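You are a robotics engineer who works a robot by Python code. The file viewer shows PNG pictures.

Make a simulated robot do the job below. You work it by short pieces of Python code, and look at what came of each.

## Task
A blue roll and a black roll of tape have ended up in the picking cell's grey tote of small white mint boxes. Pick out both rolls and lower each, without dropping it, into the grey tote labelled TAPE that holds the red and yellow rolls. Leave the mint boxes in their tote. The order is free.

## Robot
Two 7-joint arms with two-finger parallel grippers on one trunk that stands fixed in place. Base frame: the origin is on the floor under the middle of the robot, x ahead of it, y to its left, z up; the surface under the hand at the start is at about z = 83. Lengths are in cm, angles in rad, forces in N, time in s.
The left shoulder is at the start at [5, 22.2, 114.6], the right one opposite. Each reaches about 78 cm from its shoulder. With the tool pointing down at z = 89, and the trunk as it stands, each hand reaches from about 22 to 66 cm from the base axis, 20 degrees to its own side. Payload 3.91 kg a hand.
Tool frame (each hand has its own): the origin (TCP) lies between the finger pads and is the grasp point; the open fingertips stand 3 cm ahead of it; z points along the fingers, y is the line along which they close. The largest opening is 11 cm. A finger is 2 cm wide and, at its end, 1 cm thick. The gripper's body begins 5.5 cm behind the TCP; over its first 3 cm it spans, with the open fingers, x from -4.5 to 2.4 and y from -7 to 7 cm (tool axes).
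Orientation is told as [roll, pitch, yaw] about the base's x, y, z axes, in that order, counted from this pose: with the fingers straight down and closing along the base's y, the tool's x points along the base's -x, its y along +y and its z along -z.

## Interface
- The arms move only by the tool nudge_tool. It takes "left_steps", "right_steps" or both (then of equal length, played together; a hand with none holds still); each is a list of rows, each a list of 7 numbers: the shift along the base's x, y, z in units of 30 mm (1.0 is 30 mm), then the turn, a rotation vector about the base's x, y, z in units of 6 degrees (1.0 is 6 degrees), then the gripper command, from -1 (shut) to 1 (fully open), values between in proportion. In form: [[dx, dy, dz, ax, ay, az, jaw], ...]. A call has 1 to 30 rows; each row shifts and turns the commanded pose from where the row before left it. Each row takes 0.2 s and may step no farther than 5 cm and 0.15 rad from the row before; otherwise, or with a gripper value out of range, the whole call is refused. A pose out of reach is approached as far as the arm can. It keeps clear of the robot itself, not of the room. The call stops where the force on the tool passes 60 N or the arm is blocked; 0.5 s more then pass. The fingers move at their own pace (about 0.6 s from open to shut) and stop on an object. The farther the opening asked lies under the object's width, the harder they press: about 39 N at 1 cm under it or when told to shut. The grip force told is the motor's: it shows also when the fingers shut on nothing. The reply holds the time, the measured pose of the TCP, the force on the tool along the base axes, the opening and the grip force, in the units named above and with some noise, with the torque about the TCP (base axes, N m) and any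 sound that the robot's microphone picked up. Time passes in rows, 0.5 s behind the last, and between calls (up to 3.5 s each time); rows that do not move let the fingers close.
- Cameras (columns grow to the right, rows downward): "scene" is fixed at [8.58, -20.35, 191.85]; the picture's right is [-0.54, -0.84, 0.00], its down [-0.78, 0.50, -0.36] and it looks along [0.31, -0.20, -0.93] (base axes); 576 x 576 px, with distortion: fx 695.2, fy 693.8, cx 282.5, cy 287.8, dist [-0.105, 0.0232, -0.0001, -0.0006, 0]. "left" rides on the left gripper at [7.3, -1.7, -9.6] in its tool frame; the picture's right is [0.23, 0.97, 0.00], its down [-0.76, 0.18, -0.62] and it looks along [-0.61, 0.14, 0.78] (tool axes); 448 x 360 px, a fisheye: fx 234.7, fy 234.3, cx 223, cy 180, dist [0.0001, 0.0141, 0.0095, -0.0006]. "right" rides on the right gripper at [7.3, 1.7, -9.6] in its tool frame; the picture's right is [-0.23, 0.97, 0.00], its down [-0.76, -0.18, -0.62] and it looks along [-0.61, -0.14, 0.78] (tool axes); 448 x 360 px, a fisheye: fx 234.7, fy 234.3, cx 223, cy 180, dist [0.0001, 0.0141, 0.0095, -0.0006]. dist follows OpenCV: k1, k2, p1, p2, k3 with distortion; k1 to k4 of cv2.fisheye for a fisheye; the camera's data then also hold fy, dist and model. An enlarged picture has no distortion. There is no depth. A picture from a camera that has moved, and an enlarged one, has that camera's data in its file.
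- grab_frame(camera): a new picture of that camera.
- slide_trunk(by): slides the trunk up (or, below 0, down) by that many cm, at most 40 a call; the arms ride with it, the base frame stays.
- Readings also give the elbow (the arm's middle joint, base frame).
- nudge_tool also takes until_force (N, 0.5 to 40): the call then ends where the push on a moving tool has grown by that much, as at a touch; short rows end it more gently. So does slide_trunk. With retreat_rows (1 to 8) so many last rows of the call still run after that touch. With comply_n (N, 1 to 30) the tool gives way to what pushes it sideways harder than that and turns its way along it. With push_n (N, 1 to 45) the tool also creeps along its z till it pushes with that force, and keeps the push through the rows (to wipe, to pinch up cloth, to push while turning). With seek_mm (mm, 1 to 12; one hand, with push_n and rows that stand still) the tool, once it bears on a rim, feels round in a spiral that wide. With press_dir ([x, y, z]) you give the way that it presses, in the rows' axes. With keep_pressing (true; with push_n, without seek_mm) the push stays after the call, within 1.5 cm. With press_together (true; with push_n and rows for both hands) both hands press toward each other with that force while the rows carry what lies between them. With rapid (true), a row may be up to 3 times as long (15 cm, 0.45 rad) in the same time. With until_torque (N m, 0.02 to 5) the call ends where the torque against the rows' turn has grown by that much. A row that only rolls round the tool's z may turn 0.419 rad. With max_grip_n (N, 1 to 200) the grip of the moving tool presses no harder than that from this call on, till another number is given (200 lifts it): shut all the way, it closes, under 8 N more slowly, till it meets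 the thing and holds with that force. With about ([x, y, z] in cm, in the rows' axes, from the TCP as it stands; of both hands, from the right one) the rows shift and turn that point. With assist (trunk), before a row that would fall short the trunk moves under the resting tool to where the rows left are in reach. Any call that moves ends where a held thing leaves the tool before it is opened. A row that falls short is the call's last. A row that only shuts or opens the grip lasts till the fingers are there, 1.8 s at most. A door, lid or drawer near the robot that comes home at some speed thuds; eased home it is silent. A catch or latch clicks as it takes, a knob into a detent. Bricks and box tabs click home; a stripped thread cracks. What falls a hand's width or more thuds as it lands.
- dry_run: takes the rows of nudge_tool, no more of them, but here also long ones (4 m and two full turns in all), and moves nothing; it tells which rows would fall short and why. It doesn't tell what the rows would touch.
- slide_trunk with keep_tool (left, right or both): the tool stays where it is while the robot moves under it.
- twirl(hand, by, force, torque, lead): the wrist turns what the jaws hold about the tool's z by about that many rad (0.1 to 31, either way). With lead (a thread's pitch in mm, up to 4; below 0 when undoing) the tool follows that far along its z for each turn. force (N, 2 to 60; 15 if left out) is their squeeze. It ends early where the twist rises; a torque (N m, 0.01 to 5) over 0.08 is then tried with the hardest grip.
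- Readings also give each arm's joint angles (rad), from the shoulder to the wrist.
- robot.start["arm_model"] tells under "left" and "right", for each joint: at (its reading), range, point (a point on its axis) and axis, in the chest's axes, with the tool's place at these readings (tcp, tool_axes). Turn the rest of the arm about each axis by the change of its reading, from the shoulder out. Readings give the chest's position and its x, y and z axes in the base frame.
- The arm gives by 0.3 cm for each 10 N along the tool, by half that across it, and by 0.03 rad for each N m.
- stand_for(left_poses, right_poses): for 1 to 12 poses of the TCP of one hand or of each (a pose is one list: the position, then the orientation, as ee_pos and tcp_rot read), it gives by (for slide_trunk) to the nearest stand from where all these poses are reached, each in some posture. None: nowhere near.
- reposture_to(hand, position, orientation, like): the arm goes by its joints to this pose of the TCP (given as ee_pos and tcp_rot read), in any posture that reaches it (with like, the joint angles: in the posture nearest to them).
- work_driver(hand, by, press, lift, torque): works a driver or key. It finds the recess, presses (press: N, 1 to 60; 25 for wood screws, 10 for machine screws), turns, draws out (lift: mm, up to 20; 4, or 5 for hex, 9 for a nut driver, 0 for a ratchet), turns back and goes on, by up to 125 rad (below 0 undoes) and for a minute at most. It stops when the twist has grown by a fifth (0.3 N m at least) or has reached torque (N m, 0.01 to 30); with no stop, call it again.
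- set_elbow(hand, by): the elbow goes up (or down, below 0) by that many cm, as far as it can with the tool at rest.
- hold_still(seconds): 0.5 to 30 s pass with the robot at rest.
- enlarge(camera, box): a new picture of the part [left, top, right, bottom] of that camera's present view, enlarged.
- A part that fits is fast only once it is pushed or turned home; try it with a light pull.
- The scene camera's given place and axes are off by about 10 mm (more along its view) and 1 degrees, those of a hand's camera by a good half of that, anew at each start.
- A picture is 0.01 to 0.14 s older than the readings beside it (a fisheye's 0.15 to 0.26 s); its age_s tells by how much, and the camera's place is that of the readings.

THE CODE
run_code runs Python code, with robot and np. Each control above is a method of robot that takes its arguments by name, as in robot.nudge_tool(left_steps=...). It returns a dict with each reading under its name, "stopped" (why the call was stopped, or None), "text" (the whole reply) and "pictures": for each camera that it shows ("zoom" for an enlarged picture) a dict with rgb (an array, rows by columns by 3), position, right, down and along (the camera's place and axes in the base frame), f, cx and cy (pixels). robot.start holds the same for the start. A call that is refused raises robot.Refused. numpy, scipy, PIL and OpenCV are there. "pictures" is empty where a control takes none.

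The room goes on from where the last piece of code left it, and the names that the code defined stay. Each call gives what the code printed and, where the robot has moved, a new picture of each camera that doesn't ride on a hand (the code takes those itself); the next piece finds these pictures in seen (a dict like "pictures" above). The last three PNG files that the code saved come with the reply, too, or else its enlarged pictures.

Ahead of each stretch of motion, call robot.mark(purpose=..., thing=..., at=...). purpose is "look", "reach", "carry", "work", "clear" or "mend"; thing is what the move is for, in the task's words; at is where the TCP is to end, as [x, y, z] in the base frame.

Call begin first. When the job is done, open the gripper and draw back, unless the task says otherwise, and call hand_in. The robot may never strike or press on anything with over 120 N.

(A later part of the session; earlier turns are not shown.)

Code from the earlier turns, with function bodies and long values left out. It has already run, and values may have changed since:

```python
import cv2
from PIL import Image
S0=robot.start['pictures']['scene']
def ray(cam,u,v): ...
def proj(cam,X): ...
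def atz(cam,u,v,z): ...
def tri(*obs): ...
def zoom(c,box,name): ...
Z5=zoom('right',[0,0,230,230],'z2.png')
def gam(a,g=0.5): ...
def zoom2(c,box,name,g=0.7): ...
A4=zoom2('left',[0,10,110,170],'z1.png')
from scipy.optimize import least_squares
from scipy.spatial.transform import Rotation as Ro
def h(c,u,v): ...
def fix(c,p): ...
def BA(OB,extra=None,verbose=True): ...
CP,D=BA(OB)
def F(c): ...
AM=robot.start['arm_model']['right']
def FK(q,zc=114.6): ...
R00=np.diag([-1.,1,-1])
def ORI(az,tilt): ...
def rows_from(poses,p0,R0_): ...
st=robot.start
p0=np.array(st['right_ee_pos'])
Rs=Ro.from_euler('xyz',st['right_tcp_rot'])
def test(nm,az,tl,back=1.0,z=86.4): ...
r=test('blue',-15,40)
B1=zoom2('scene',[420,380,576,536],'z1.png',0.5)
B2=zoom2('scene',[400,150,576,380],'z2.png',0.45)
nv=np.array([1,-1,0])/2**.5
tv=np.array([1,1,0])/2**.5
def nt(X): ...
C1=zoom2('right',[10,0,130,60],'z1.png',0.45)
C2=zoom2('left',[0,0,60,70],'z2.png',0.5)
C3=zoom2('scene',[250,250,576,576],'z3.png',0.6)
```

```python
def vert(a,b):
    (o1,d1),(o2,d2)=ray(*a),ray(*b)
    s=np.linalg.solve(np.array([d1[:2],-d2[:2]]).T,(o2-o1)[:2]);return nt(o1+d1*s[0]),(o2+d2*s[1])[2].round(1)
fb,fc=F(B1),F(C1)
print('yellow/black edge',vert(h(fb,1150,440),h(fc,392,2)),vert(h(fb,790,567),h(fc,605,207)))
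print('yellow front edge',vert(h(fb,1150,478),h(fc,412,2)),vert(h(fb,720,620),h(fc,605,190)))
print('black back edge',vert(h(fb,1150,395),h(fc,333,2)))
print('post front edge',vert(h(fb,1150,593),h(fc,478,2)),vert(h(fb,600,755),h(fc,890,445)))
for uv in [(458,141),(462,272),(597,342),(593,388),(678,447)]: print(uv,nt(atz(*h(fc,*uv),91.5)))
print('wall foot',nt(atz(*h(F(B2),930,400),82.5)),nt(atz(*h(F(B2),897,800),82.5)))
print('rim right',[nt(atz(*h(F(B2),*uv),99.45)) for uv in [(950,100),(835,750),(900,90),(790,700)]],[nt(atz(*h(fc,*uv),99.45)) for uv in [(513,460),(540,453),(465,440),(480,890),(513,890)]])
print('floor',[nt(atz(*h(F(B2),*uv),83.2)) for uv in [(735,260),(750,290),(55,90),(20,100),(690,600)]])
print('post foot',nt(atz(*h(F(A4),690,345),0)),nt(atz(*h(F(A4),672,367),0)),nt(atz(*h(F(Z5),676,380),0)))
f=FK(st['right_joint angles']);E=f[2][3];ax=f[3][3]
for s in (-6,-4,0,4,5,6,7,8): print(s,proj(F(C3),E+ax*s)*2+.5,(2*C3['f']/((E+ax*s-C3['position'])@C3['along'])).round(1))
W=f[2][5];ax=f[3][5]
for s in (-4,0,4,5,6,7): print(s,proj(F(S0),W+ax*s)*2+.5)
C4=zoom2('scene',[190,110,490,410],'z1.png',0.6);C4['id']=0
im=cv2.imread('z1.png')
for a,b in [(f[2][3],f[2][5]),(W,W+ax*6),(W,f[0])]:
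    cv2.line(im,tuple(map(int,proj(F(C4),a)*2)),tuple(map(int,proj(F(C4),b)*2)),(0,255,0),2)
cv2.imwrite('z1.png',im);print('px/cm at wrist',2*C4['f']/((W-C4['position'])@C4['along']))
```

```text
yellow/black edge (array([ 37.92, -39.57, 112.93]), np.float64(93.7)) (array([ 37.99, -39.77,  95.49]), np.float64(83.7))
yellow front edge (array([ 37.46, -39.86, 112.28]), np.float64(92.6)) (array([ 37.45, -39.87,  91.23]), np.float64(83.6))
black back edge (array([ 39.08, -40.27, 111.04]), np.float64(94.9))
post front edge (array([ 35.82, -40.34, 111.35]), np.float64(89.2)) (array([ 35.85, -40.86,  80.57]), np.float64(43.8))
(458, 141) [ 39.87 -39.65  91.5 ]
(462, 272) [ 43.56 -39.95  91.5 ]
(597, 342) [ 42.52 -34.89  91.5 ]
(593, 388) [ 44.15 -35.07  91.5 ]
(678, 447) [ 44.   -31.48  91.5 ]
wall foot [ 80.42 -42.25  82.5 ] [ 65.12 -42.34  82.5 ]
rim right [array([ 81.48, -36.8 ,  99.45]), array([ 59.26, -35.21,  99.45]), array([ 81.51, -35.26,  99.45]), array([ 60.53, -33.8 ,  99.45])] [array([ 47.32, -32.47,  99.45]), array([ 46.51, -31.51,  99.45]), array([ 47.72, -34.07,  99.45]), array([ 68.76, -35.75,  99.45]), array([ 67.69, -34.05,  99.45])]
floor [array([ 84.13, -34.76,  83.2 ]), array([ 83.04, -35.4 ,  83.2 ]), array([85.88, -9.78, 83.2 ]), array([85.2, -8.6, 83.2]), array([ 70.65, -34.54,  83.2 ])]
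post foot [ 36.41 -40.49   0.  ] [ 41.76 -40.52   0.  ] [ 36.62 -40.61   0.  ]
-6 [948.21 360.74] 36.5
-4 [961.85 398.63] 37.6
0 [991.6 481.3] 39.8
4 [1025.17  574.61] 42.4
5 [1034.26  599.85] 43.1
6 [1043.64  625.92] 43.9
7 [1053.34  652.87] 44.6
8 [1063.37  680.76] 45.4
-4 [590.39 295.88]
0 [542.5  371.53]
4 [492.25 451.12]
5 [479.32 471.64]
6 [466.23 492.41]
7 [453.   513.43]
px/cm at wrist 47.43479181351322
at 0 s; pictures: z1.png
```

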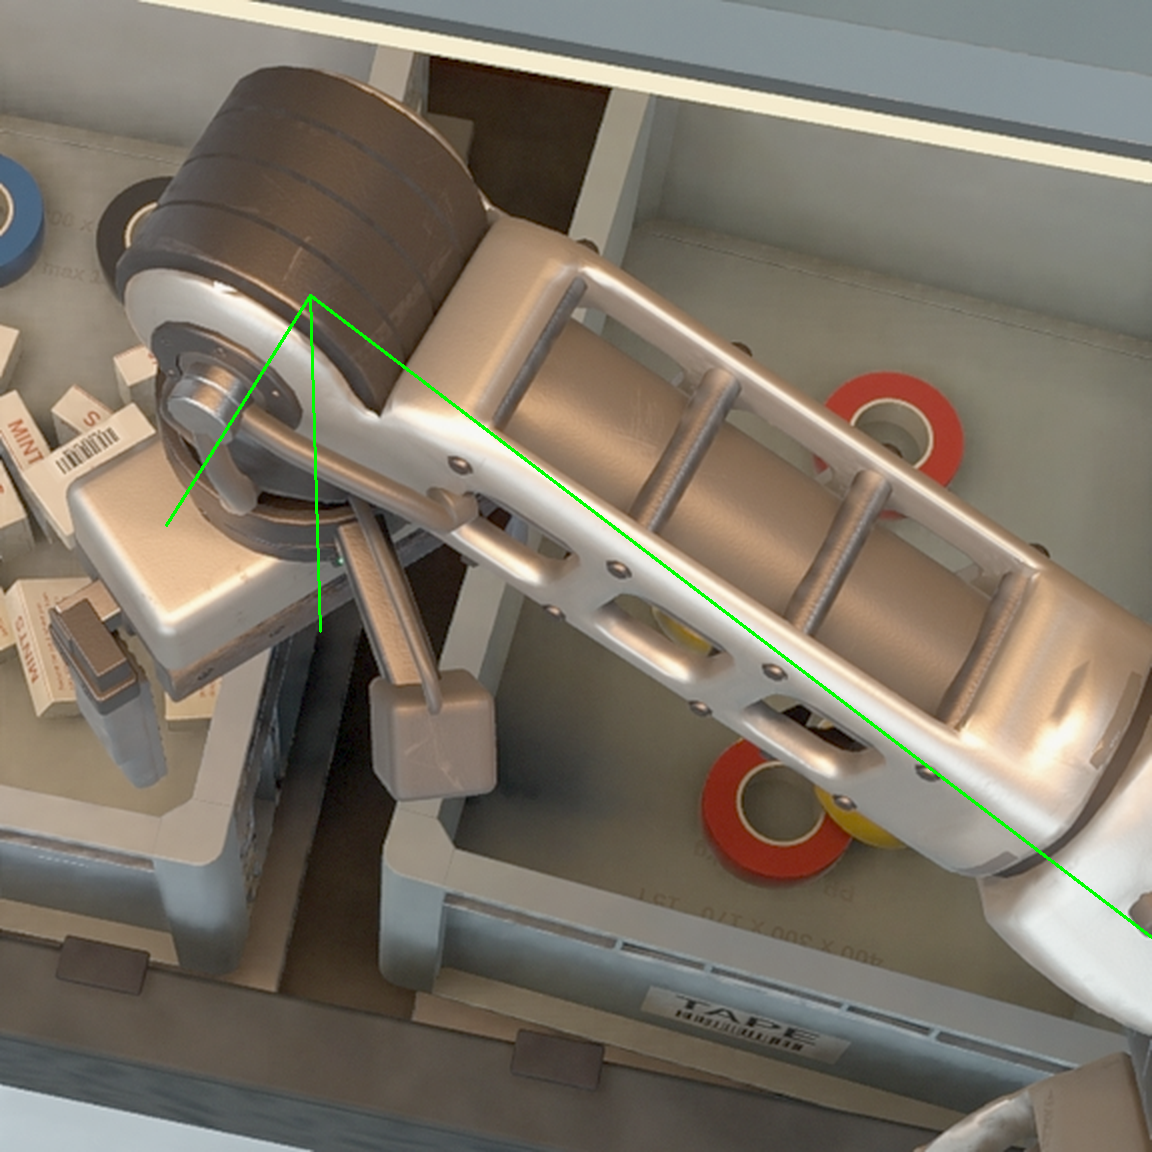

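```python
def xy(n,t,z=0): return nv*n+tv*t+np.array([0,0,z])
LIM=np.array(AM['range'])
def IK(p,R,q0,q3=None,zc=114.6):
    Rt=R.as_matrix()@R00
    def res(q):
        f=FK(q,zc);r=list(f[0]-p)+list(20*Ro.from_matrix(f[1]@Rt.T).as_rotvec())
        if q3 is not None: r.append(10*(q[2]-q3))
        else: r+=list(0.02*(q-q0))
        return r
    s=least_squares(res,np.clip(q0,LIM[:,0]+1e-3,LIM[:,1]-1e-3),bounds=(LIM[:,0],LIM[:,1]))
    return s.x,np.linalg.norm(s.fun[:6])
BOX=[]
def tote(name,cn,ct,ang):
    c=xy(cn,ct);Rz=Ro.from_euler('z',-45+ang,degrees=True).as_matrix()
    for nm,o,hh in [('front',[-19.25,0],[.8,15]),('back',[19.25,0],[.8,15]),('left',[0,14.25],[20,.8]),('right',[0,-14.25],[20,.8])]:
        BOX.append((name+nm,c+Rz@np.array(o+[91]),Rz,np.array(hh+[8.5])))
tote('mint',65.8,16.7,0);tote('tape',65.85,-20.45,-4.6)
Rc=Ro.from_euler('z',-45,degrees=True).as_matrix()
BOX.append(('post',xy(39.5,-44.6,100),Rc,np.array([4,5,100])))
BOX.append(('side',xy(70,-46,100),Rc,np.array([30,5,100])))
BOX.append(('rear',xy(95,0,100),Rc,np.array([5,100,100])))
def sd(P,b):
    q=np.abs((P-b[1])@b[2])-b[3];return np.linalg.norm(np.maximum(q,0),axis=1)+np.minimum(q.max(1),0)
def handpts(w=11):
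    L=[]
    for x in np.linspace(-4.5,2.4,4):
        for y in np.linspace(-7,7,9):
            for z in (-5.5,-8,-10.5): L.append((x,y,z,0,'body'))
    for s in (-1,1):
        for z in np.linspace(3,-5.5,9):
            for x in (-1,1):
                for y in (0,1.0 if z>1.5 else 1.5): L.append((x,s*(w/2+y),z,0,'finger'))
    L+= [(8.2,1.9,-10.7,2.2,'cam'),(0,0,-13.5,3.8,'w7'),(0,0,-19,4.5,'w6')]
    return np.array([l[:4] for l in L],float),[l[4] for l in L]
def clear(q,zc=114.6,w=11,boxes=None,k=3):
    p,R,pts,axs=FK(q,zc);H,lab=handpts(w);Pp=[p+H[:,:3]@R.T];rad=list(H[:,3]);lab=list(lab)
    fa=-axs[4] if axs[4]@(pts[5]-pts[3])>0 else axs[4]
    ua=axs[2] if axs[2]@(pts[3]-pts[1])>0 else -axs[2]
    for s in np.linspace(2,26,13): Pp.append([pts[5]+fa*s]);rad.append(3.8);lab.append('fore')
    for s in np.linspace(5,27,12): Pp.append([pts[1]+ua*s]);rad.append(4.0);lab.append('upper')
    for s in (-2,0,2): Pp.append([pts[3]+axs[3]*s]);rad.append(4.4);lab.append('elbow')
    Pp=np.vstack(Pp);rad=np.array(rad);out={}
    for b in (boxes or BOX):
        d=sd(Pp,b)-rad
        for l in set(lab):
            out[l+'-'+b[0]]=round(float(min(d[i] for i in range(len(lab)) if lab[i]==l)),1)
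    return sorted(out.items(),key=lambda a:a[1])[:k]
def gpose(c,az,tl,zf=83.2,gap=0.35,back=None):
    a=np.radians(tl);d=np.array([np.cos(np.radians(az)),np.sin(np.radians(az)),0])
    p=np.array(c,float)-d*(2.2*np.sin(a)-0.1 if back is None else back);p[2]=zf+gap+3*np.cos(a)+0.9*np.sin(a);return p,ORI(az,tl)
qg=np.array([1.5,.4,-2.2,.5,0,.5,0])
for nm,az,tls in (('blue',-15,(38,42,46)),('black',-22,(25,30,35)),('black',-40,(28,33,38))):
  for tl in tls:
    for zc in (114.6,110):
      for q3 in (-2.45,-1.6):
        p,R=gpose(D[nm],az,tl);q,e=IK(p,R,qg,q3,zc)
        print(nm,az,tl,zc,q,round(e,2),FK(q,zc)[2][3],clear(q,zc,8.5))
```

```text
blue -15 38 114.6 [ 1.59  0.48 -2.45  0.66 -1.14  0.47  0.49] 0.0 [ 32.02 -34.78 113.44] [('finger-mintback', 2.1), ('finger-mintleft', 3.3), ('body-mintleft', 3.8)]
blue -15 38 114.6 [ 1.34  0.58 -1.6   0.66 -1.89  0.71  0.52] 0.0 [ 30.23 -36.93 108.56] [('fore-mintright', 1.8), ('finger-mintback', 2.1), ('elbow-tapefront', 2.7)]
blue -15 38 110 [ 1.71  0.52 -2.45  0.77 -1.2   0.53  0.54] 0.0 [ 31.4  -35.94 112.11] [('finger-mintback', 2.1), ('finger-mintleft', 3.3), ('body-mintleft', 3.8)]
blue -15 38 110 [ 1.42  0.64 -1.6   0.77 -1.9   0.81  0.55] 0.0 [ 29.79 -38.37 106.24] [('elbow-tapefront', 0.4), ('elbow-tapeleft', 0.4), ('fore-mintright', 0.6)]
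blue -15 42 114.6 [ 1.6   0.52 -2.45  0.76 -1.4   0.38  0.74] 0.0 [ 31.56 -35.77 113.92] [('finger-mintback', 2.1), ('finger-mintleft', 3.3), ('body-mintleft', 4.1)]
blue -15 42 114.6 [ 1.32  0.63 -1.6   0.76 -2.02  0.65  0.66] 0.0 [ 29.36 -38.22 108.24] [('fore-mintright', 0.9), ('finger-mintback', 2.1), ('elbow-tapefront', 2.4)]
blue -15 42 110 [ 1.73  0.56 -2.45  0.86 -1.43  0.45  0.74] 0.0 [ 30.85 -36.9  112.47] [('finger-mintback', 2.1), ('finger-mintleft', 3.3), ('fore-mintright', 3.4)]
blue -15 42 110 [ 1.4   0.69 -1.6   0.87 -2.02  0.75  0.67] 0.0 [ 28.92 -39.55 105.89] [('fore-mintright', -0.2), ('elbow-tapefront', 0.0), ('elbow-tapeleft', 0.6)]
blue -15 46 114.6 [ 1.61  0.54 -2.45  0.84 -1.73  0.33  1.05] 0.0 [ 31.17 -36.51 114.07] [('finger-mintback', 2.1), ('fore-mintright', 3.2), ('finger-mintleft', 3.3)]
blue -15 46 114.6 [ 1.3   0.67 -1.6   0.84 -2.17  0.6   0.81] 0.0 [ 28.62 -39.14 107.86] [('fore-mintright', -0.1), ('elbow-tapefront', 2.0), ('finger-mintback', 2.1)]
blue -15 46 110 [ 1.73  0.59 -2.45  0.94 -1.7   0.4   1.  ] 0.0 [ 30.4  -37.65 112.57] [('finger-mintback', 2.1), ('fore-mintright', 2.5), ('finger-mintleft', 3.3)]
blue -15 46 110 [ 1.38  0.72 -1.6   0.94 -2.14  0.7   0.79] 0.0 [ 28.17 -40.45 105.5 ] [('fore-mintright', -1.2), ('elbow-tapefront', -0.4), ('fore-tapeleft', 0.7)]
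black -22 25 114.6 [ 1.62  0.6  -2.45  0.63 -0.95  0.73  0.31] 0.0 [ 30.33 -37.97 114.36] [('body-mintright', -0.8), ('cam-mintback', 0.3), ('finger-mintback', 1.9)]
black -22 25 114.6 [ 1.38  0.7  -1.6   0.63 -1.7   0.95  0.38] 0.0 [ 28.64 -39.78 109.86] [('body-mintright', -0.8), ('cam-mintback', 0.3), ('finger-mintback', 1.9)]
black -22 25 110 [ 1.74  0.64 -2.45  0.72 -1.01  0.8   0.35] 0.0 [ 29.56 -38.92 112.75] [('body-mintright', -0.8), ('cam-mintback', 0.3), ('finger-mintback', 1.9)]
black -22 25 110 [ 1.46  0.75 -1.6   0.72 -1.72  1.04  0.41] 0.0 [ 28.1  -40.92 107.46] [('body-mintright', -0.8), ('cam-mintback', 0.3), ('fore-mintright', 1.6)]
black -22 30 114.6 [ 1.67  0.66 -2.45  0.8  -1.15  0.6   0.5 ] 0.0 [ 29.25 -39.56 115.45] [('body-mintright', -0.6), ('cam-mintback', 1.6), ('w6-mintright', 1.8)]
black -22 30 114.6 [ 1.36  0.78 -1.6   0.8  -1.82  0.87  0.53] 0.0 [ 27.03 -41.73 109.74] [('body-mintright', -0.6), ('fore-mintright', 1.3), ('cam-mintback', 1.6)]
black -22 30 110 [ 1.79  0.7  -2.45  0.88 -1.2   0.67  0.52] 0.0 [ 28.34 -40.43 113.61] [('body-mintright', -0.6), ('cam-mintback', 1.6), ('w6-mintright', 1.8)]
black -22 30 110 [ 1.45  0.82 -1.6   0.88 -1.82  0.96  0.54] 0.0 [ 26.52 -42.68 107.25] [('body-mintright', -0.6), ('fore-mintright', 0.7), ('elbow-tapefront', 1.4)]
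black -22 35 114.6 [ 1.69  0.71 -2.45  0.93 -1.4   0.5   0.72] 0.0 [ 28.36 -40.71 115.93] [('body-mintright', -0.8), ('w6-mintright', 0.8), ('fore-mintright', 1.2)]
black -22 35 114.6 [ 1.33  0.84 -1.6   0.93 -1.95  0.79  0.67] 0.0 [ 25.74 -43.04 109.51] [('body-mintright', -0.8), ('fore-mintright', 0.2), ('w6-mintright', 0.8)]
black -22 35 110 [ 1.81  0.75 -2.45  1.   -1.42  0.58  0.71] 0.0 [ 27.34 -41.58 113.96] [('body-mintright', -0.8), ('w6-mintright', 0.8), ('fore-mintright', 1.0)]
black -22 35 110 [ 1.42  0.88 -1.6   1.   -1.94  0.89  0.66] 0.0 [ 25.22 -43.93 106.96] [('body-mintright', -0.8), ('fore-mintright', -0.2), ('w6-mintright', 0.8)]
black -40 28 114.6 [ 1.63  0.56 -2.45  0.68 -1.23  0.76  0.86] 0.0 [ 30.92 -36.98 114.58] [('body-mintright', 1.5), ('cam-mintback', 1.6), ('finger-mintright', 3.2)]
black -40 28 114.6 [ 1.37  0.67 -1.6   0.68 -1.92  1.    0.86] 0.0 [ 29.13 -39.03 109.63] [('body-mintright', 1.5), ('cam-mintback', 1.6), ('fore-mintright', 2.5)]
black -40 28 110 [ 1.75  0.6  -2.45  0.76 -1.26  0.83  0.87] 0.0 [ 30.18 -37.93 112.98] [('body-mintright', 1.5), ('cam-mintback', 1.6), ('finger-mintright', 3.2)]
black -40 28 110 [ 1.46  0.71 -1.6   0.76 -1.92  1.09  0.86] 0.0 [ 28.66 -40.16 107.23] [('elbow-tapefront', 1.3), ('body-mintright', 1.5), ('cam-mintback', 1.6)]
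black -40 33 114.6 [ 1.66  0.6  -2.45  0.82 -1.47  0.69  1.08] 0.0 [ 30.26 -38.05 115.37] [('body-mintright', 1.4), ('cam-mintback', 2.9), ('finger-mintright', 3.2)]
black -40 33 114.6 [ 1.35  0.72 -1.6   0.82 -2.07  0.96  1.01] 0.0 [ 28.02 -40.44 109.38] [('body-mintright', 1.4), ('fore-mintright', 1.6), ('cam-mintback', 2.9)]
black -40 33 110 [ 1.78  0.64 -2.45  0.9  -1.47  0.76  1.07] 0.0 [ 29.42 -38.95 113.62] [('body-mintright', 1.4), ('cam-mintback', 2.9), ('finger-mintright', 3.2)]
black -40 33 110 [ 1.44  0.77 -1.6   0.9  -2.05  1.06  0.99] 0.0 [ 27.58 -41.46 106.93] [('fore-mintright', 0.8), ('elbow-tapefront', 1.1), ('body-mintright', 1.4)]
black -40 38 114.6 [ 1.68  0.63 -2.45  0.93 -1.71  0.65  1.31] 0.0 [ 29.79 -38.77 115.69] [('body-mintright', 1.4), ('fore-mintright', 2.9), ('finger-mintright', 3.1)]
black -40 38 114.6 [ 1.33  0.76 -1.6   0.93 -2.21  0.94  1.15] 0.0 [ 27.17 -41.38 109.02] [('fore-mintright', 0.7), ('body-mintright', 1.4), ('finger-mintright', 3.1)]
black -40 38 110 [ 1.8   0.67 -2.45  1.01 -1.69  0.73  1.27] 0.0 [ 28.86 -39.7  113.87] [('body-mintright', 1.4), ('fore-mintright', 2.5), ('finger-mintright', 3.1)]
black -40 38 110 [ 1.42  0.81 -1.6   1.01 -2.18  1.03  1.12] 0.0 [ 26.72 -42.37 106.54] [('fore-mintright', -0.1), ('elbow-tapefront', 0.7), ('body-mintright', 1.4)]
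at 0 s; pictures: none, as the robot has not moved
```

```python
q0=np.array(st['right_joint angles'])
def jpath(qa,qb,show=False):
    pa,pb=FK(qa)[0],FK(qb)[0];worst={};zmin=1e9;dev=0
    for s in np.linspace(0,1,21):
        q=qa+(qb-qa)*s;f=FK(q);c=clear(q)
        for k,v in c: worst[k]=min(worst.get(k,99),v)
        u=np.clip((f[0]-pa)@(pb-pa)/max(1e-6,(pb-pa)@(pb-pa)),0,1)
        zmin=min(zmin,f[0][2]);dev=max(dev,np.linalg.norm(f[0]-pa-u*(pb-pa)))
        if show: print(round(s,2),f[0],f[1][:,2],nt(f[2][3]),nt(f[2][5]),c[:2])
    return round(zmin,1),round(dev,1),sorted(worst.items(),key=lambda a:a[1])[:3]
for p,az,tl in [([64,-38,106],-20,39),([62,-38,112],-20,39),([58,-36,112],-20,39),([58,-36,118],-20,39),([60,-36,124],-20,39),([50,-34,115],-20,30),([45,-34,120],-20,20)]:
    for q3 in (-2.45,-2.0):
        q,e=IK(np.array(p,float),ORI(az,tl),np.array([2,.6,-2.2,1,-1,.8,0.5]),q3)
        print(p,q,round(e,2),jpath(q0,q))
```

```text
[64, -38, 106] [ 2.18  0.7  -2.45  1.27 -1.52  0.82  0.91] 0.0 (np.float64(96.4), np.float64(15.4), [('finger-mintright', -0.8), ('body-mintright', -0.5), ('elbow-post', 1.1)])
[64, -38, 106] [ 1.95  0.82 -2.    1.27 -1.79  1.03  0.89] 0.0 (np.float64(99.1), np.float64(17.1), [('finger-mintright', -0.7), ('elbow-post', 1.0), ('finger-tapeleft', 1.3)])
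[62, -38, 112] [ 2.33  0.72 -2.45  1.32 -1.46  0.93  0.85] 0.0 (np.float64(101.2), np.float64(15.3), [('elbow-post', 0.8), ('finger-mintright', 1.5), ('fore-post', 2.0)])
[62, -38, 112] [ 2.09  0.85 -2.    1.32 -1.73  1.15  0.84] 0.0 (np.float64(103.5), np.float64(16.8), [('finger-mintright', 0.7), ('elbow-post', 0.8), ('fore-post', 2.0)])
[58, -36, 112] [ 2.43  0.81 -2.45  1.55 -1.58  0.99  1.01] 0.0 (np.float64(103.5), np.float64(14.4), [('elbow-post', 0.5), ('fore-post', 1.9), ('upper-post', 2.1)])
[58, -36, 112] [ 2.15  0.94 -2.    1.55 -1.79  1.22  0.98] 0.0 (np.float64(105.2), np.float64(15.9), [('elbow-post', 0.5), ('fore-post', 1.9), ('upper-post', 2.1)])
[58, -36, 118] [ 2.52  0.74 -2.45  1.45 -1.43  1.07  0.88] 0.0 (np.float64(106.3), np.float64(14.9), [('elbow-post', 0.5), ('fore-post', 1.8), ('upper-post', 2.1)])
[58, -36, 118] [ 2.26  0.88 -2.    1.45 -1.68  1.3   0.88] 0.0 (np.float64(108.0), np.float64(16.3), [('elbow-post', 0.4), ('fore-post', 1.7), ('upper-post', 2.1)])
[60, -36, 124] [ 2.52  0.61 -2.45  1.18 -1.24  1.14  0.69] 0.0 (np.float64(107.0), np.float64(17.0), [('elbow-post', 0.7), ('fore-post', 1.8), ('upper-post', 2.3)])
[60, -36, 124] [ 2.31  0.73 -2.    1.18 -1.57  1.35  0.73] 0.0 (np.float64(109.0), np.float64(17.7), [('elbow-post', 0.7), ('fore-post', 1.8), ('upper-post', 2.3)])
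[50, -34, 115] [ 2.64  0.89 -2.45  1.74 -1.41  1.23  0.99] 0.0 (np.float64(108.2), np.float64(12.7), [('elbow-post', -0.0), ('fore-post', 1.5), ('upper-post', 1.8)])
[50, -34, 115] [ 2.33  1.03 -2.    1.75 -1.6   1.46  1.  ] 0.0 (np.float64(109.1), np.float64(14.0), [('elbow-post', -0.0), ('fore-post', 1.5), ('upper-post', 1.8)])
[45, -34, 120] [ 2.79  0.88 -2.45  1.67 -1.16  1.47  0.86] 0.0 (np.float64(111.6), np.float64(12.1), [('elbow-post', -0.2), ('fore-post', 1.2), ('upper-post', 1.7)])
[45, -34, 120] [ 2.49  1.01 -2.    1.67 -1.36  1.69  0.92] 0.0 (np.float64(112.5), np.float64(13.1), [('elbow-post', -0.3), ('fore-post', 1.2), ('upper-post', 1.7)])
at 0 s; pictures: none, as the robot has not moved
```

```python
from scipy.optimize import minimize
import time
def rod(a,t):
    K=np.array([[0,-a[2],a[1]],[a[2],0,-a[0]],[-a[1],a[0],0]]);return np.eye(3)+np.sin(t)*K+(1-np.cos(t))*K@K
_P=np.array(AM['point']);_A=np.array(AM['axis']);_A/=np.linalg.norm(_A,axis=1)[:,None];_T=np.array(AM['tool_axes']).T;_C=np.array(AM['tcp'])
def FK(q,zc=114.6):
    R=np.eye(3);t=np.zeros(3);pts=[];axs=[]
    for i in range(7):
        pts.append(R@_P[i]+t);axs.append(R@_A[i]);Ri=rod(_A[i],q[i]-AM['at'][i]);t=t+R@(_P[i]-Ri@_P[i]);R=R@Ri
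    o=np.array([0,0,zc]);return R@_C+t+o,R@_T,np.array(pts)+o,np.array(axs)
H11=handpts(11)[0]
def fast(q):
    p,R,pts,axs=FK(q);fa=-axs[4] if axs[4]@(pts[5]-pts[3])>0 else axs[4];ua=axs[2] if axs[2]@(pts[3]-pts[1])>0 else -axs[2]
    Pp=np.vstack([p+H11[:,:3]@R.T,pts[5]+np.linspace(2,26,7)[:,None]*fa,pts[1]+np.linspace(5,27,6)[:,None]*ua,pts[3]+np.array([[-2],[2]])*axs[3]])
    rad=np.r_[H11[:,3],[3.8]*7,[4]*6,[4.4]*2]
    return p,R,min((sd(Pp,b)-rad).min() for b in BOX[:8]),min((sd(Pp,b)-rad).min() for b in BOX[8:])
HOV=np.array([63,-38,112.]);qh,e=IK(HOV,ORI(-20,38),np.array([2,.6,-2.2,1,-1,.8,0.5]),-2.4);print(qh,e)
def ev(qs,show=False):
    Q=[q0+(qs-q0)*s for s in np.linspace(0,1,7)]+[qs+(qh-qs)*s for s in np.linspace(0,1,11)[1:]]
    o=[fast(q) for q in Q];Pt=np.array([a[0] for a in o]);L=np.linalg.norm(np.diff(Pt,axis=0),axis=1).sum()
    rot=sum(np.arccos(np.clip((np.trace(a[1].T@b[1])-1)/2,-1,1)) for a,b in zip(o,o[1:]))
    c1=min(a[2] for a in o);c2=min(a[3] for a in o);sink=min(Pt[6,2],Pt[-1,2])-Pt[6:,2].min()
    if show:
        for a,q in zip(o,Q): print(a[0],a[1][:,2],round(a[2],1),round(a[3],1),nt(FK(q)[2][5]))
        print(L,rot,sink)
    return L+5*rot+6*max(0,6-c1)+15*max(0,2.7-c2)+6*max(0,sink-3)
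t0=time.time()
s=minimize(ev,np.array([0.3,1.6,0.4,1.9,-0.8,1.6,-1.5]),method='Nelder-Mead',bounds=list(zip(LIM[:,0]+.08,LIM[:,1]-.08)),options=dict(maxfev=1500,adaptive=True))
qs=s.x;print(qs,s.fun,time.time()-t0);ev(qs,True)
```

```text
[ 2.28  0.7  -2.4   1.24 -1.43  0.96  0.8 ] 3.333706458929154e-14
[ 0.49  1.52  0.55  1.99 -1.11  1.69 -1.08] 104.79788887113415 12.440355777740479
[ 31.09 -34.29 123.82] [-0. -0. -1.] 21.3 7.5 [ 46.23  -2.21 142.82]
[ 30.9  -35.18 123.92] [ 0.11  0.07 -0.99] 20.8 5.1 [ 46.09  -5.41 142.75]
[ 30.86 -35.76 124.03] [ 0.22  0.13 -0.97] 20.0 3.2 [ 45.87  -8.27 142.37]
[ 30.97 -36.05 124.22] [ 0.33  0.2  -0.92] 19.3 1.9 [ 45.59 -10.78 141.72]
[ 31.19 -36.04 124.56] [ 0.44  0.27 -0.86] 16.2 1.3 [ 45.27 -12.92 140.87]
[ 31.47 -35.77 125.1 ] [ 0.53  0.34 -0.78] 13.1 1.3 [ 44.92 -14.67 139.89]
[ 31.77 -35.25 125.87] [ 0.61  0.4  -0.68] 10.2 1.9 [ 44.54 -16.05 138.84]
[ 35.72 -35.57 123.74] [ 0.58  0.49 -0.65] 8.1 3.4 [ 49.29 -14.3  136.08]
[ 39.91 -34.7  121.28] [ 0.54  0.57 -0.63] 6.6 5.5 [ 53.16 -11.12 133.17]
[ 44.07 -32.73 118.63] [ 0.49  0.61 -0.62] 6.0 8.2 [ 55.91  -6.76 130.46]
[ 47.91 -30.04 115.89] [ 0.45  0.62 -0.64] 6.3 11.4 [ 57.48  -1.7  128.13]
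[ 51.28 -27.32 113.14] [ 0.41  0.6  -0.69] 7.4 14.6 [ 58.04   3.43 126.26]
[ 54.21 -25.39 110.52] [ 0.4   0.52 -0.75] 9.4 17.0 [ 57.98   8.01 124.84]
[ 56.86 -25.08 108.38] [ 0.41  0.4  -0.82] 8.7 19.0 [ 57.85  11.53 123.91]
[ 59.35 -27.   107.35] [ 0.45  0.24 -0.86] 6.6 20.6 [ 58.16  13.64 123.7 ]
[ 61.58 -31.38 108.28] [ 0.51  0.03 -0.86] 7.0 18.4 [ 59.19  14.1  124.57]
[ 63. -38. 112.] [ 0.58 -0.21 -0.79] 11.3 13.4 [ 60.82  12.74 126.98]
53.07817690209794 4.115195339684815 4.64997191708801
at 0 s; pictures: none, as the robot has not moved
```

```python
RH=FK(qh)[1]
def ev2(x,show=False):
    qs,qe=x[:7],x[7:]
    Q=[q0+(qs-q0)*s for s in np.linspace(0,1,7)]+[qs+(qe-qs)*s for s in np.linspace(0,1,9)[1:]]
    o=[fast(q) for q in Q];Pt=np.array([a[0] for a in o]+[HOV]);L=np.linalg.norm(np.diff(Pt,axis=0),axis=1).sum()
    Rr=[a[1] for a in o]+[RH]
    rot=sum(np.arccos(np.clip((np.trace(a.T@b)-1)/2,-1,1)) for a,b in zip(Rr,Rr[1:]))
    zt=sum(np.linalg.norm(a[:,2]-b[:,2]) for a,b in zip(Rr,Rr[1:]))
    c1=min(a[2] for a in o);c2=min(a[3] for a in o);sink=min(Pt[6,2],Pt[-2,2])-Pt[6:-1,2].min()
    if show:
        for a,q in zip(o,Q): print(a[0],a[1][:,2],round(a[2],1),round(a[3],1),nt(FK(q)[2][5]))
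        print(L,rot,sink)
    return L+8*rot+8*zt+6*max(0,6-c1)+40*max(0,2.8-c2)+6*max(0,sink-2)+20*max(0,qe[2]+2.3)+0.3*np.linalg.norm(Pt[-1]-Pt[-2])+0.2*np.linalg.norm(Pt[-1]-Pt[6])+3*np.arccos(np.clip((np.trace(Rr[-2].T@RH)-1)/2,-1,1))+3*abs(qs[6]+1.5)
t0=time.time()
b=list(zip(LIM[:,0]+.1,LIM[:,1]-.1))*2
s=minimize(ev2,np.array([0.15,1.6,0.55,1.95,-1.0,1.6,-1.5,2.6,1.0,-2.3,1.9,-1.6,1.3,1.0]),method='Nelder-Mead',bounds=b,options=dict(maxfev=3000,adaptive=True))
X2=s.x;print(X2,s.fun,time.time()-t0);ev2(X2,True)
```

```text
[ 0.13  1.57  0.23  2.   -1.76  1.12 -1.42  2.75  1.57 -2.39  2.02 -1.81
  1.12  0.61] 88.09639557743365 22.951495885849
[ 31.09 -34.29 123.82] [-0. -0. -1.] 21.3 7.5 [ 46.23  -2.21 142.82]
[ 33.89 -36.77 121.37] [ 0.14  0.   -0.99] 18.6 6.0 [ 48.15  -3.97 140.18]
[ 36.62 -38.89 119.05] [ 0.28  0.   -0.96] 15.6 4.7 [ 49.72  -5.36 137.31]
[ 39.27 -40.5  116.92] [ 0.41  0.   -0.91] 12.7 3.8 [ 50.93  -6.35 134.27]
[ 41.81 -41.51 115.06] [ 0.53  0.   -0.85] 10.0 3.1 [ 51.77  -6.93 131.15]
[ 44.2  -41.81 113.54] [ 0.65  0.01 -0.76] 8.3 2.8 [ 52.24  -7.11 128.03]
[ 46.38 -41.36 112.43] [ 0.75  0.03 -0.66] 6.1 2.8 [ 52.33  -6.9  124.98]
[ 46.38 -41.36 112.43] [ 0.75  0.02 -0.66] 6.0 2.8 [ 52.26  -6.85 124.95]
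[ 46.39 -41.36 112.42] [ 0.75  0.02 -0.66] 6.0 2.8 [ 52.19  -6.81 124.93]
[ 46.39 -41.37 112.42] [ 0.75  0.01 -0.66] 6.2 2.8 [ 52.11  -6.77 124.9 ]
[ 46.39 -41.37 112.41] [ 0.76  0.01 -0.66] 6.9 2.8 [ 52.04  -6.72 124.87]
[ 46.39 -41.37 112.41] [ 0.76  0.01 -0.65] 8.0 2.8 [ 51.97  -6.68 124.84]
[ 46.39 -41.37 112.41] [ 0.76  0.   -0.65] 9.4 2.8 [ 51.9   -6.64 124.81]
[ 46.4  -41.37 112.41] [ 0.76 -0.   -0.65] 9.8 2.8 [ 51.82  -6.6  124.79]
[ 46.4  -41.37 112.41] [ 0.76 -0.01 -0.65] 9.8 2.8 [ 51.75  -6.56 124.76]
38.0132502579253 3.8467835632936254 0.000872785949937338
at 0 s; pictures: none, as the robot has not moved
```

```python
b=list(zip(LIM[:,0]+.1,LIM[:,1]-.1))*2;b[8]=(0.5,1.05);b[7]=(1,2.75);b[9]=(-2.42,0)
def ev3(x): return ev2(x)-20*max(0,x[9]+2.3)+10*max(0,x[9]+2.2)
s=minimize(ev3,np.array([0.12,1.58,0.45,2.0,-1.5,1.3,-1.5,2.55,1.05,-2.3,1.9,-1.75,1.2,1.0]),method='Nelder-Mead',bounds=b,options=dict(maxfev=2500,adaptive=True))
X2=s.x;print(X2,s.fun);ev2(X2,True)
print(jpath(q0,X2[:7]),jpath(X2[:7],X2[7:]))
```

```text
[ 0.08  1.65  0.33  2.07 -1.61  1.02 -1.5   2.23  1.05 -2.2   1.95 -2.16
  0.96  1.37] 103.85098136277517
[ 31.09 -34.29 123.82] [-0. -0. -1.] 21.3 7.5 [ 46.23  -2.21 142.82]
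[ 33.91 -35.7  121.5 ] [ 0.14  0.02 -0.99] 18.6 6.2 [ 47.53  -3.44 140.3 ]
[ 36.66 -36.76 119.49] [ 0.29  0.04 -0.96] 15.9 5.1 [ 48.54  -4.41 137.67]
[ 39.29 -37.37 117.85] [ 0.43  0.06 -0.9 ] 13.5 4.2 [ 49.24  -5.15 134.99]
[ 41.72 -37.47 116.63] [ 0.56  0.09 -0.83] 11.8 3.5 [ 49.64  -5.64 132.31]
[ 43.85 -37.   115.87] [ 0.68  0.12 -0.73] 9.9 3.1 [ 49.74  -5.89 129.67]
[ 45.61 -35.97 115.62] [ 0.78  0.17 -0.61] 9.3 2.8 [ 49.55  -5.93 127.13]
[ 46.37 -37.25 113.12] [ 0.78  0.16 -0.61] 6.8 2.8 [ 50.89  -6.21 124.66]
[ 47.61 -36.7  110.69] [ 0.77  0.18 -0.61] 6.0 3.8 [ 51.67  -5.03 122.32]
[ 49.16 -34.7  108.7 ] [ 0.76  0.2  -0.62] 6.3 5.6 [ 51.81  -2.64 120.51]
[ 50.75 -31.96 107.34] [ 0.74  0.21 -0.63] 6.5 8.0 [ 51.3    0.46 119.38]
[ 52.16 -29.33 106.58] [ 0.74  0.19 -0.65] 6.0 10.6 [ 50.33   3.64 118.88]
[ 53.36 -27.74 106.39] [ 0.74  0.14 -0.66] 6.5 12.5 [ 49.24   6.29 118.86]
[ 54.39 -27.93 106.88] [ 0.76  0.04 -0.65] 7.5 13.8 [ 48.52   7.95 119.19]
[ 55.19 -30.41 108.39] [ 0.79 -0.1  -0.61] 9.2 14.4 [ 48.59   8.27 119.92]
50.807706163928216 4.013990715852575 1.999983207509942
(np.float64(115.6), np.float64(2.4), [('elbow-post', 2.8), ('elbow-side', 4.2), ('upper-post', 4.3)]) (np.float64(106.4), np.float64(3.9), [('elbow-post', 2.7), ('elbow-side', 4.1), ('upper-post', 4.2)])
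at 0 s; pictures: none, as the robot has not moved
```

```python
def wristfor(q4,R):
    Rt=R.as_matrix()@R00
    s=least_squares(lambda w:Ro.from_matrix(FK(np.r_[q4,w])[1]@Rt.T).as_rotvec(),[-1.5,1.2,-1.5]);return np.r_[q4,s.x]
for q3s in (0.45,0.6):
  Rv=Ro.from_euler('z',5,degrees=True)*Ro.from_euler('y',-40,degrees=True)*Ro.from_euler('z',-55,degrees=True)
  qs=wristfor([0.1,1.62,q3s,2.03],Rv);print(qs,FK(qs)[0],jpath(q0,qs))
  for p,az,tl in [([62,-37,108],-20,40),([58,-35,110],-18,42),([55,-34,112],-15,42),([52,-34,114],-12,42),([50,-35,116],-10,42)]:
    q,e=IK(np.array(p,float),ORI(az,tl),np.array([2,.6,-2.2,1,-1,.8,0.5]),-2.35)
    print('  ',p,q,round(e,2),jpath(qs,q),min(fast(qs+(q-qs)*s)[2] for s in np.linspace(0,1,21)).round(1))
```

```text
[ 0.1   1.62  0.45  2.03 -1.55  1.4  -1.77] [ 41.55 -39.32 115.95] (np.float64(116.0), np.float64(1.4), [('elbow-post', 2.5), ('elbow-side', 3.9), ('upper-post', 4.2)])
   [62, -37, 108] [ 2.22  0.78 -2.35  1.4  -1.65  0.92  0.99] 0.0 (np.float64(101.1), np.float64(12.0), [('elbow-post', 2.5), ('finger-mintright', 2.5), ('finger-mintleft', 3.4)]) 2.5
   [58, -35, 110] [ 2.34  0.88 -2.35  1.64 -1.76  0.99  1.1 ] 0.0 (np.float64(104.9), np.float64(9.4), [('elbow-post', 2.5), ('finger-mintright', 3.6), ('elbow-side', 3.9)]) 3.6
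   [55, -34, 112] [ 2.45  0.94 -2.35  1.76 -1.74  1.04  1.07] 0.0 (np.float64(107.6), np.float64(8.0), [('elbow-post', 2.5), ('elbow-side', 3.9), ('upper-post', 4.3)]) 4.5
   [52, -34, 114] [ 2.55  1.03 -2.35  1.86 -1.71  1.1   1.  ] 0.0 (np.float64(109.9), np.float64(6.8), [('elbow-post', 2.4), ('elbow-side', 3.8), ('upper-post', 4.3)]) 5.4
   [50, -35, 116] [ 2.64  1.1  -2.35  1.89 -1.66  1.16  0.9 ] 0.0 (np.float64(111.6), np.float64(6.3), [('elbow-post', 2.4), ('elbow-side', 3.8), ('upper-post', 4.2)]) 6.3
[ 0.1   1.62  0.6   2.03 -1.48  1.53 -1.76] [ 39.04 -39.13 119.44] (np.float64(119.4), np.float64(1.1), [('elbow-post', 2.2), ('elbow-side', 3.6), ('upper-post', 4.2)])
   [62, -37, 108] [ 2.22  0.78 -2.35  1.4  -1.65  0.92  0.99] 0.0 (np.float64(102.3), np.float64(11.5), [('elbow-post', 2.2), ('finger-mintleft', 3.5), ('elbow-side', 3.6)]) 3.5
   [58, -35, 110] [ 2.34  0.88 -2.35  1.64 -1.76  0.99  1.1 ] 0.0 (np.float64(106.2), np.float64(8.9), [('elbow-post', 2.2), ('elbow-side', 3.6), ('upper-post', 4.3)]) 5.8
   [55, -34, 112] [ 2.45  0.94 -2.35  1.76 -1.74  1.04  1.07] 0.0 (np.float64(109.0), np.float64(7.6), [('elbow-post', 2.2), ('elbow-side', 3.6), ('upper-post', 4.3)]) 6.5
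   [52, -34, 114] [ 2.55  1.03 -2.35  1.86 -1.71  1.1   1.  ] 0.0 (np.float64(111.5), np.float64(6.3), [('elbow-post', 2.2), ('elbow-side', 3.6), ('upper-post', 4.3)]) 7.3
   [50, -35, 116] [ 2.64  1.1  -2.35  1.89 -1.66  1.16  0.9 ] 0.0 (np.float64(113.4), np.float64(5.8), [('elbow-post', 2.1), ('elbow-side', 3.5), ('upper-post', 4.2)]) 8.0
at 0 s; pictures: none, as the robot has not moved
```

```python
def pose_of(q):
    f=FK(q);return [float(x) for x in f[0]],[float(x) for x in Ro.from_matrix(f[1]@R00).as_euler('xyz')]
def show(r):
    global last;last=r
    for k in ('stopped','time','right_ee_pos','right_tcp_rot','right_contact_force','right_gripper_width','right_grasp_force','right_joint angles','right_elbow','chest position'): print(k,r.get(k))
    print({k:v for k,v in r.items() if k not in st})
qs=wristfor([0.08,1.66,0.52,2.03],Rv)
qe,e=IK(np.array([56,-34.5,111.]),ORI(-16,41),np.array([2,.6,-2.2,1,-1,.8,0.5]),-2.35)
print(qs,qe,jpath(q0,qs),jpath(qs,qe))
robot.mark(purpose='reach',thing='blue roll of tape',at=[69.5,-39.7,86.5])
p,o=pose_of(qs)
r=robot.reposture_to(hand='right',position=p,orientation=o,like=[float(x) for x in qs]);show(r)
q1=np.array(r['right_joint angles']);print(FK(q1)[0],clear(q1),jpath(q1,qe))
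R1=robot.grab_frame(camera='right')['pictures']['right'];R1['id']=1
Image.fromarray(gam(R1['rgb'],0.7)).resize((896,720),Image.LANCZOS).save('z1.png')
```

```text
[ 0.08  1.66  0.52  2.03 -1.5   1.42 -1.75] [ 2.4   0.92 -2.35  1.71 -1.73  1.03  1.06] (np.float64(117.9), np.float64(1.2), [('elbow-post', 2.5), ('elbow-side', 3.9), ('upper-post', 4.3)]) (np.float64(107.0), np.float64(8.1), [('elbow-post', 2.3), ('elbow-side', 3.7), ('upper-post', 4.2)])
stopped None
time 1.6
right_ee_pos [40.78, -38.67, 117.79]
right_tcp_rot [0.608, -0.378, -0.993]
right_contact_force [0.5, -0.1, -0.4]
right_gripper_width 11.01
right_grasp_force 0.1
right_joint angles [0.115, 1.662, 0.482, 2.03, -1.499, 1.414, -1.749]
right_elbow [6.26, -51.85, 118.27]
chest position [0.02, 0.04, 114.57]
{}
[ 40.8  -38.65 117.9 ] [('elbow-post', 2.4), ('elbow-side', 3.8), ('upper-post', 4.2)] (np.float64(107.0), np.float64(8.0), [('elbow-post', 2.3), ('elbow-side', 3.7), ('upper-post', 4.1)])
at 2 s; pictures: scene, z1.png
```

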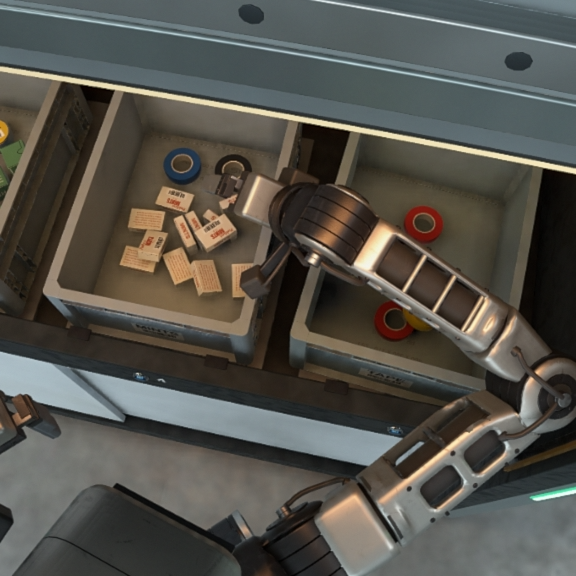

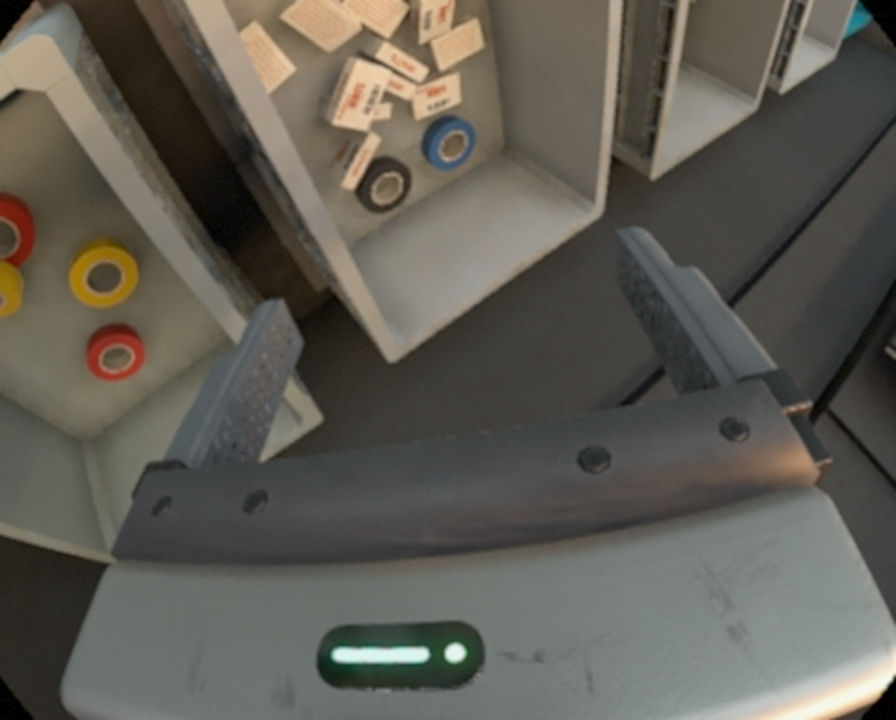

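```python
E1=zoom2('right',[150,20,320,190],'z1.png');E1['id']=1
E2=zoom2('scene',[150,130,280,260],'z2.png');E2['id']=0
p,o=pose_of(qe)
r=robot.reposture_to(hand='right',position=p,orientation=o,like=[float(x) for x in qe]);show(r)
q1=np.array(r['right_joint angles']);print(FK(q1)[0],clear(q1))
R2=robot.grab_frame(camera='right')['pictures']['right'];R2['id']=1
Image.fromarray(gam(R2['rgb'],0.7)).resize((896,720),Image.LANCZOS).save('z3.png')
```

```text
stopped None
time 6.7
right_ee_pos [55.98, -34.49, 111.02]
right_tcp_rot [0.0, 0.714, 2.861]
right_contact_force [-1.3, 0.0, -0.1]
right_gripper_width 11.01
right_grasp_force 0.1
right_joint angles [2.354, 0.948, -2.274, 1.709, -1.759, 1.068, 1.051]
right_elbow [18.78, -45.65, 126.75]
chest position [0.03, 0.03, 114.62]
{}
[ 56.03 -34.51 111.03] [('finger-mintright', 11.0), ('finger-mintleft', 12.2), ('body-mintright', 13.0)]
at 7 s; pictures: scene, z1.png, z2.png, z3.png
```

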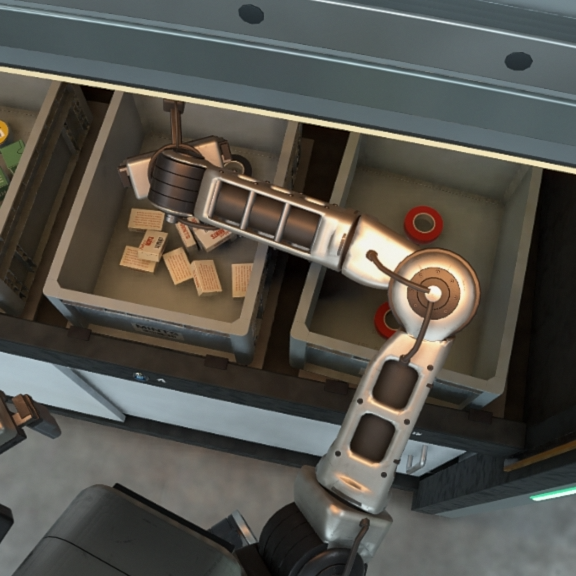

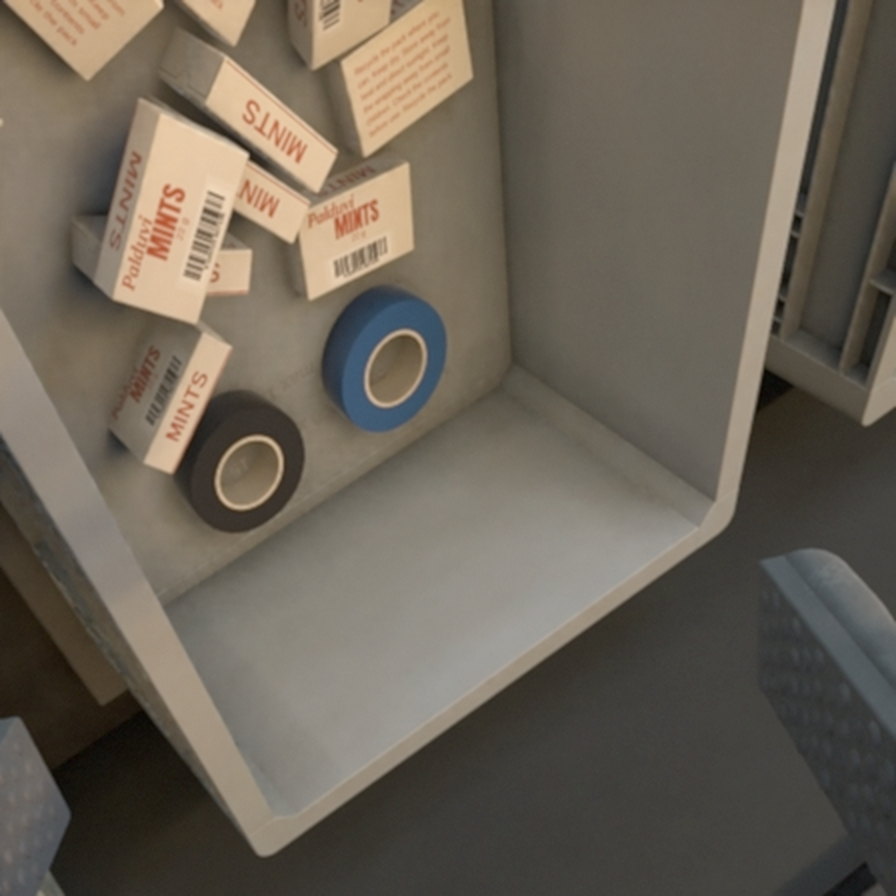

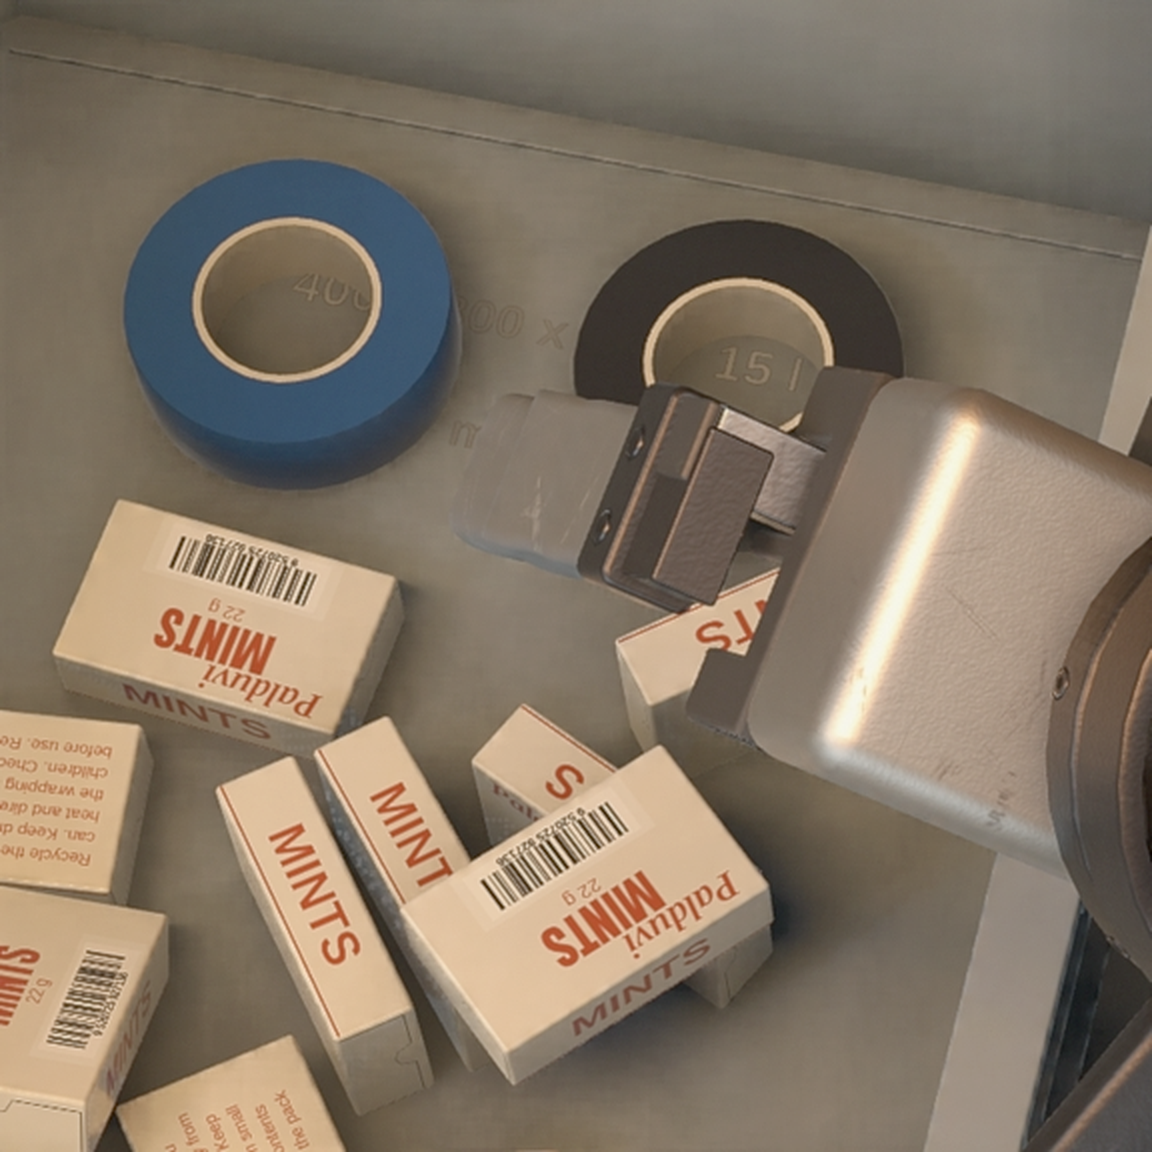

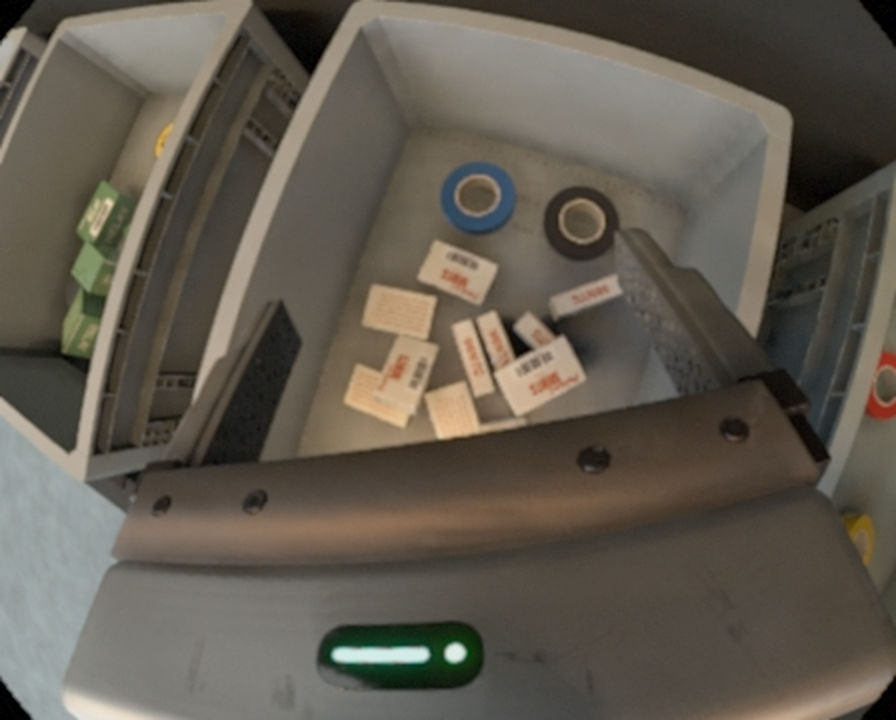

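```python
G1=zoom2('right',[195,55,335,195],'z1.png');G1['id']=1
G2=zoom2('right',[160,0,410,150],'z2.png');G2['id']=1
G3=zoom2('scene',[105,90,255,240],'z3.png');G3['id']=0
for n in ('blue','black','bc1','bc2'): print(n,proj(F(G1),D[n])*2+.5,proj(F(E1),D[n])*2+.5,proj(F(E2),D[n])*2+.5)
```

```text
blue [264.13 285.42] [389.18 354.01] [285.41 299.74]
black [563.18 342.84] [248.67 463.12] [734.78 352.85]
bc1 [418.57 753.13] [202.14 227.69] [552.97 849.6 ]
bc2 [223.95 484.53] [355.77 244.52] [245.25 569.31]
at 7 s; pictures: z1.png, z2.png, z3.png
```

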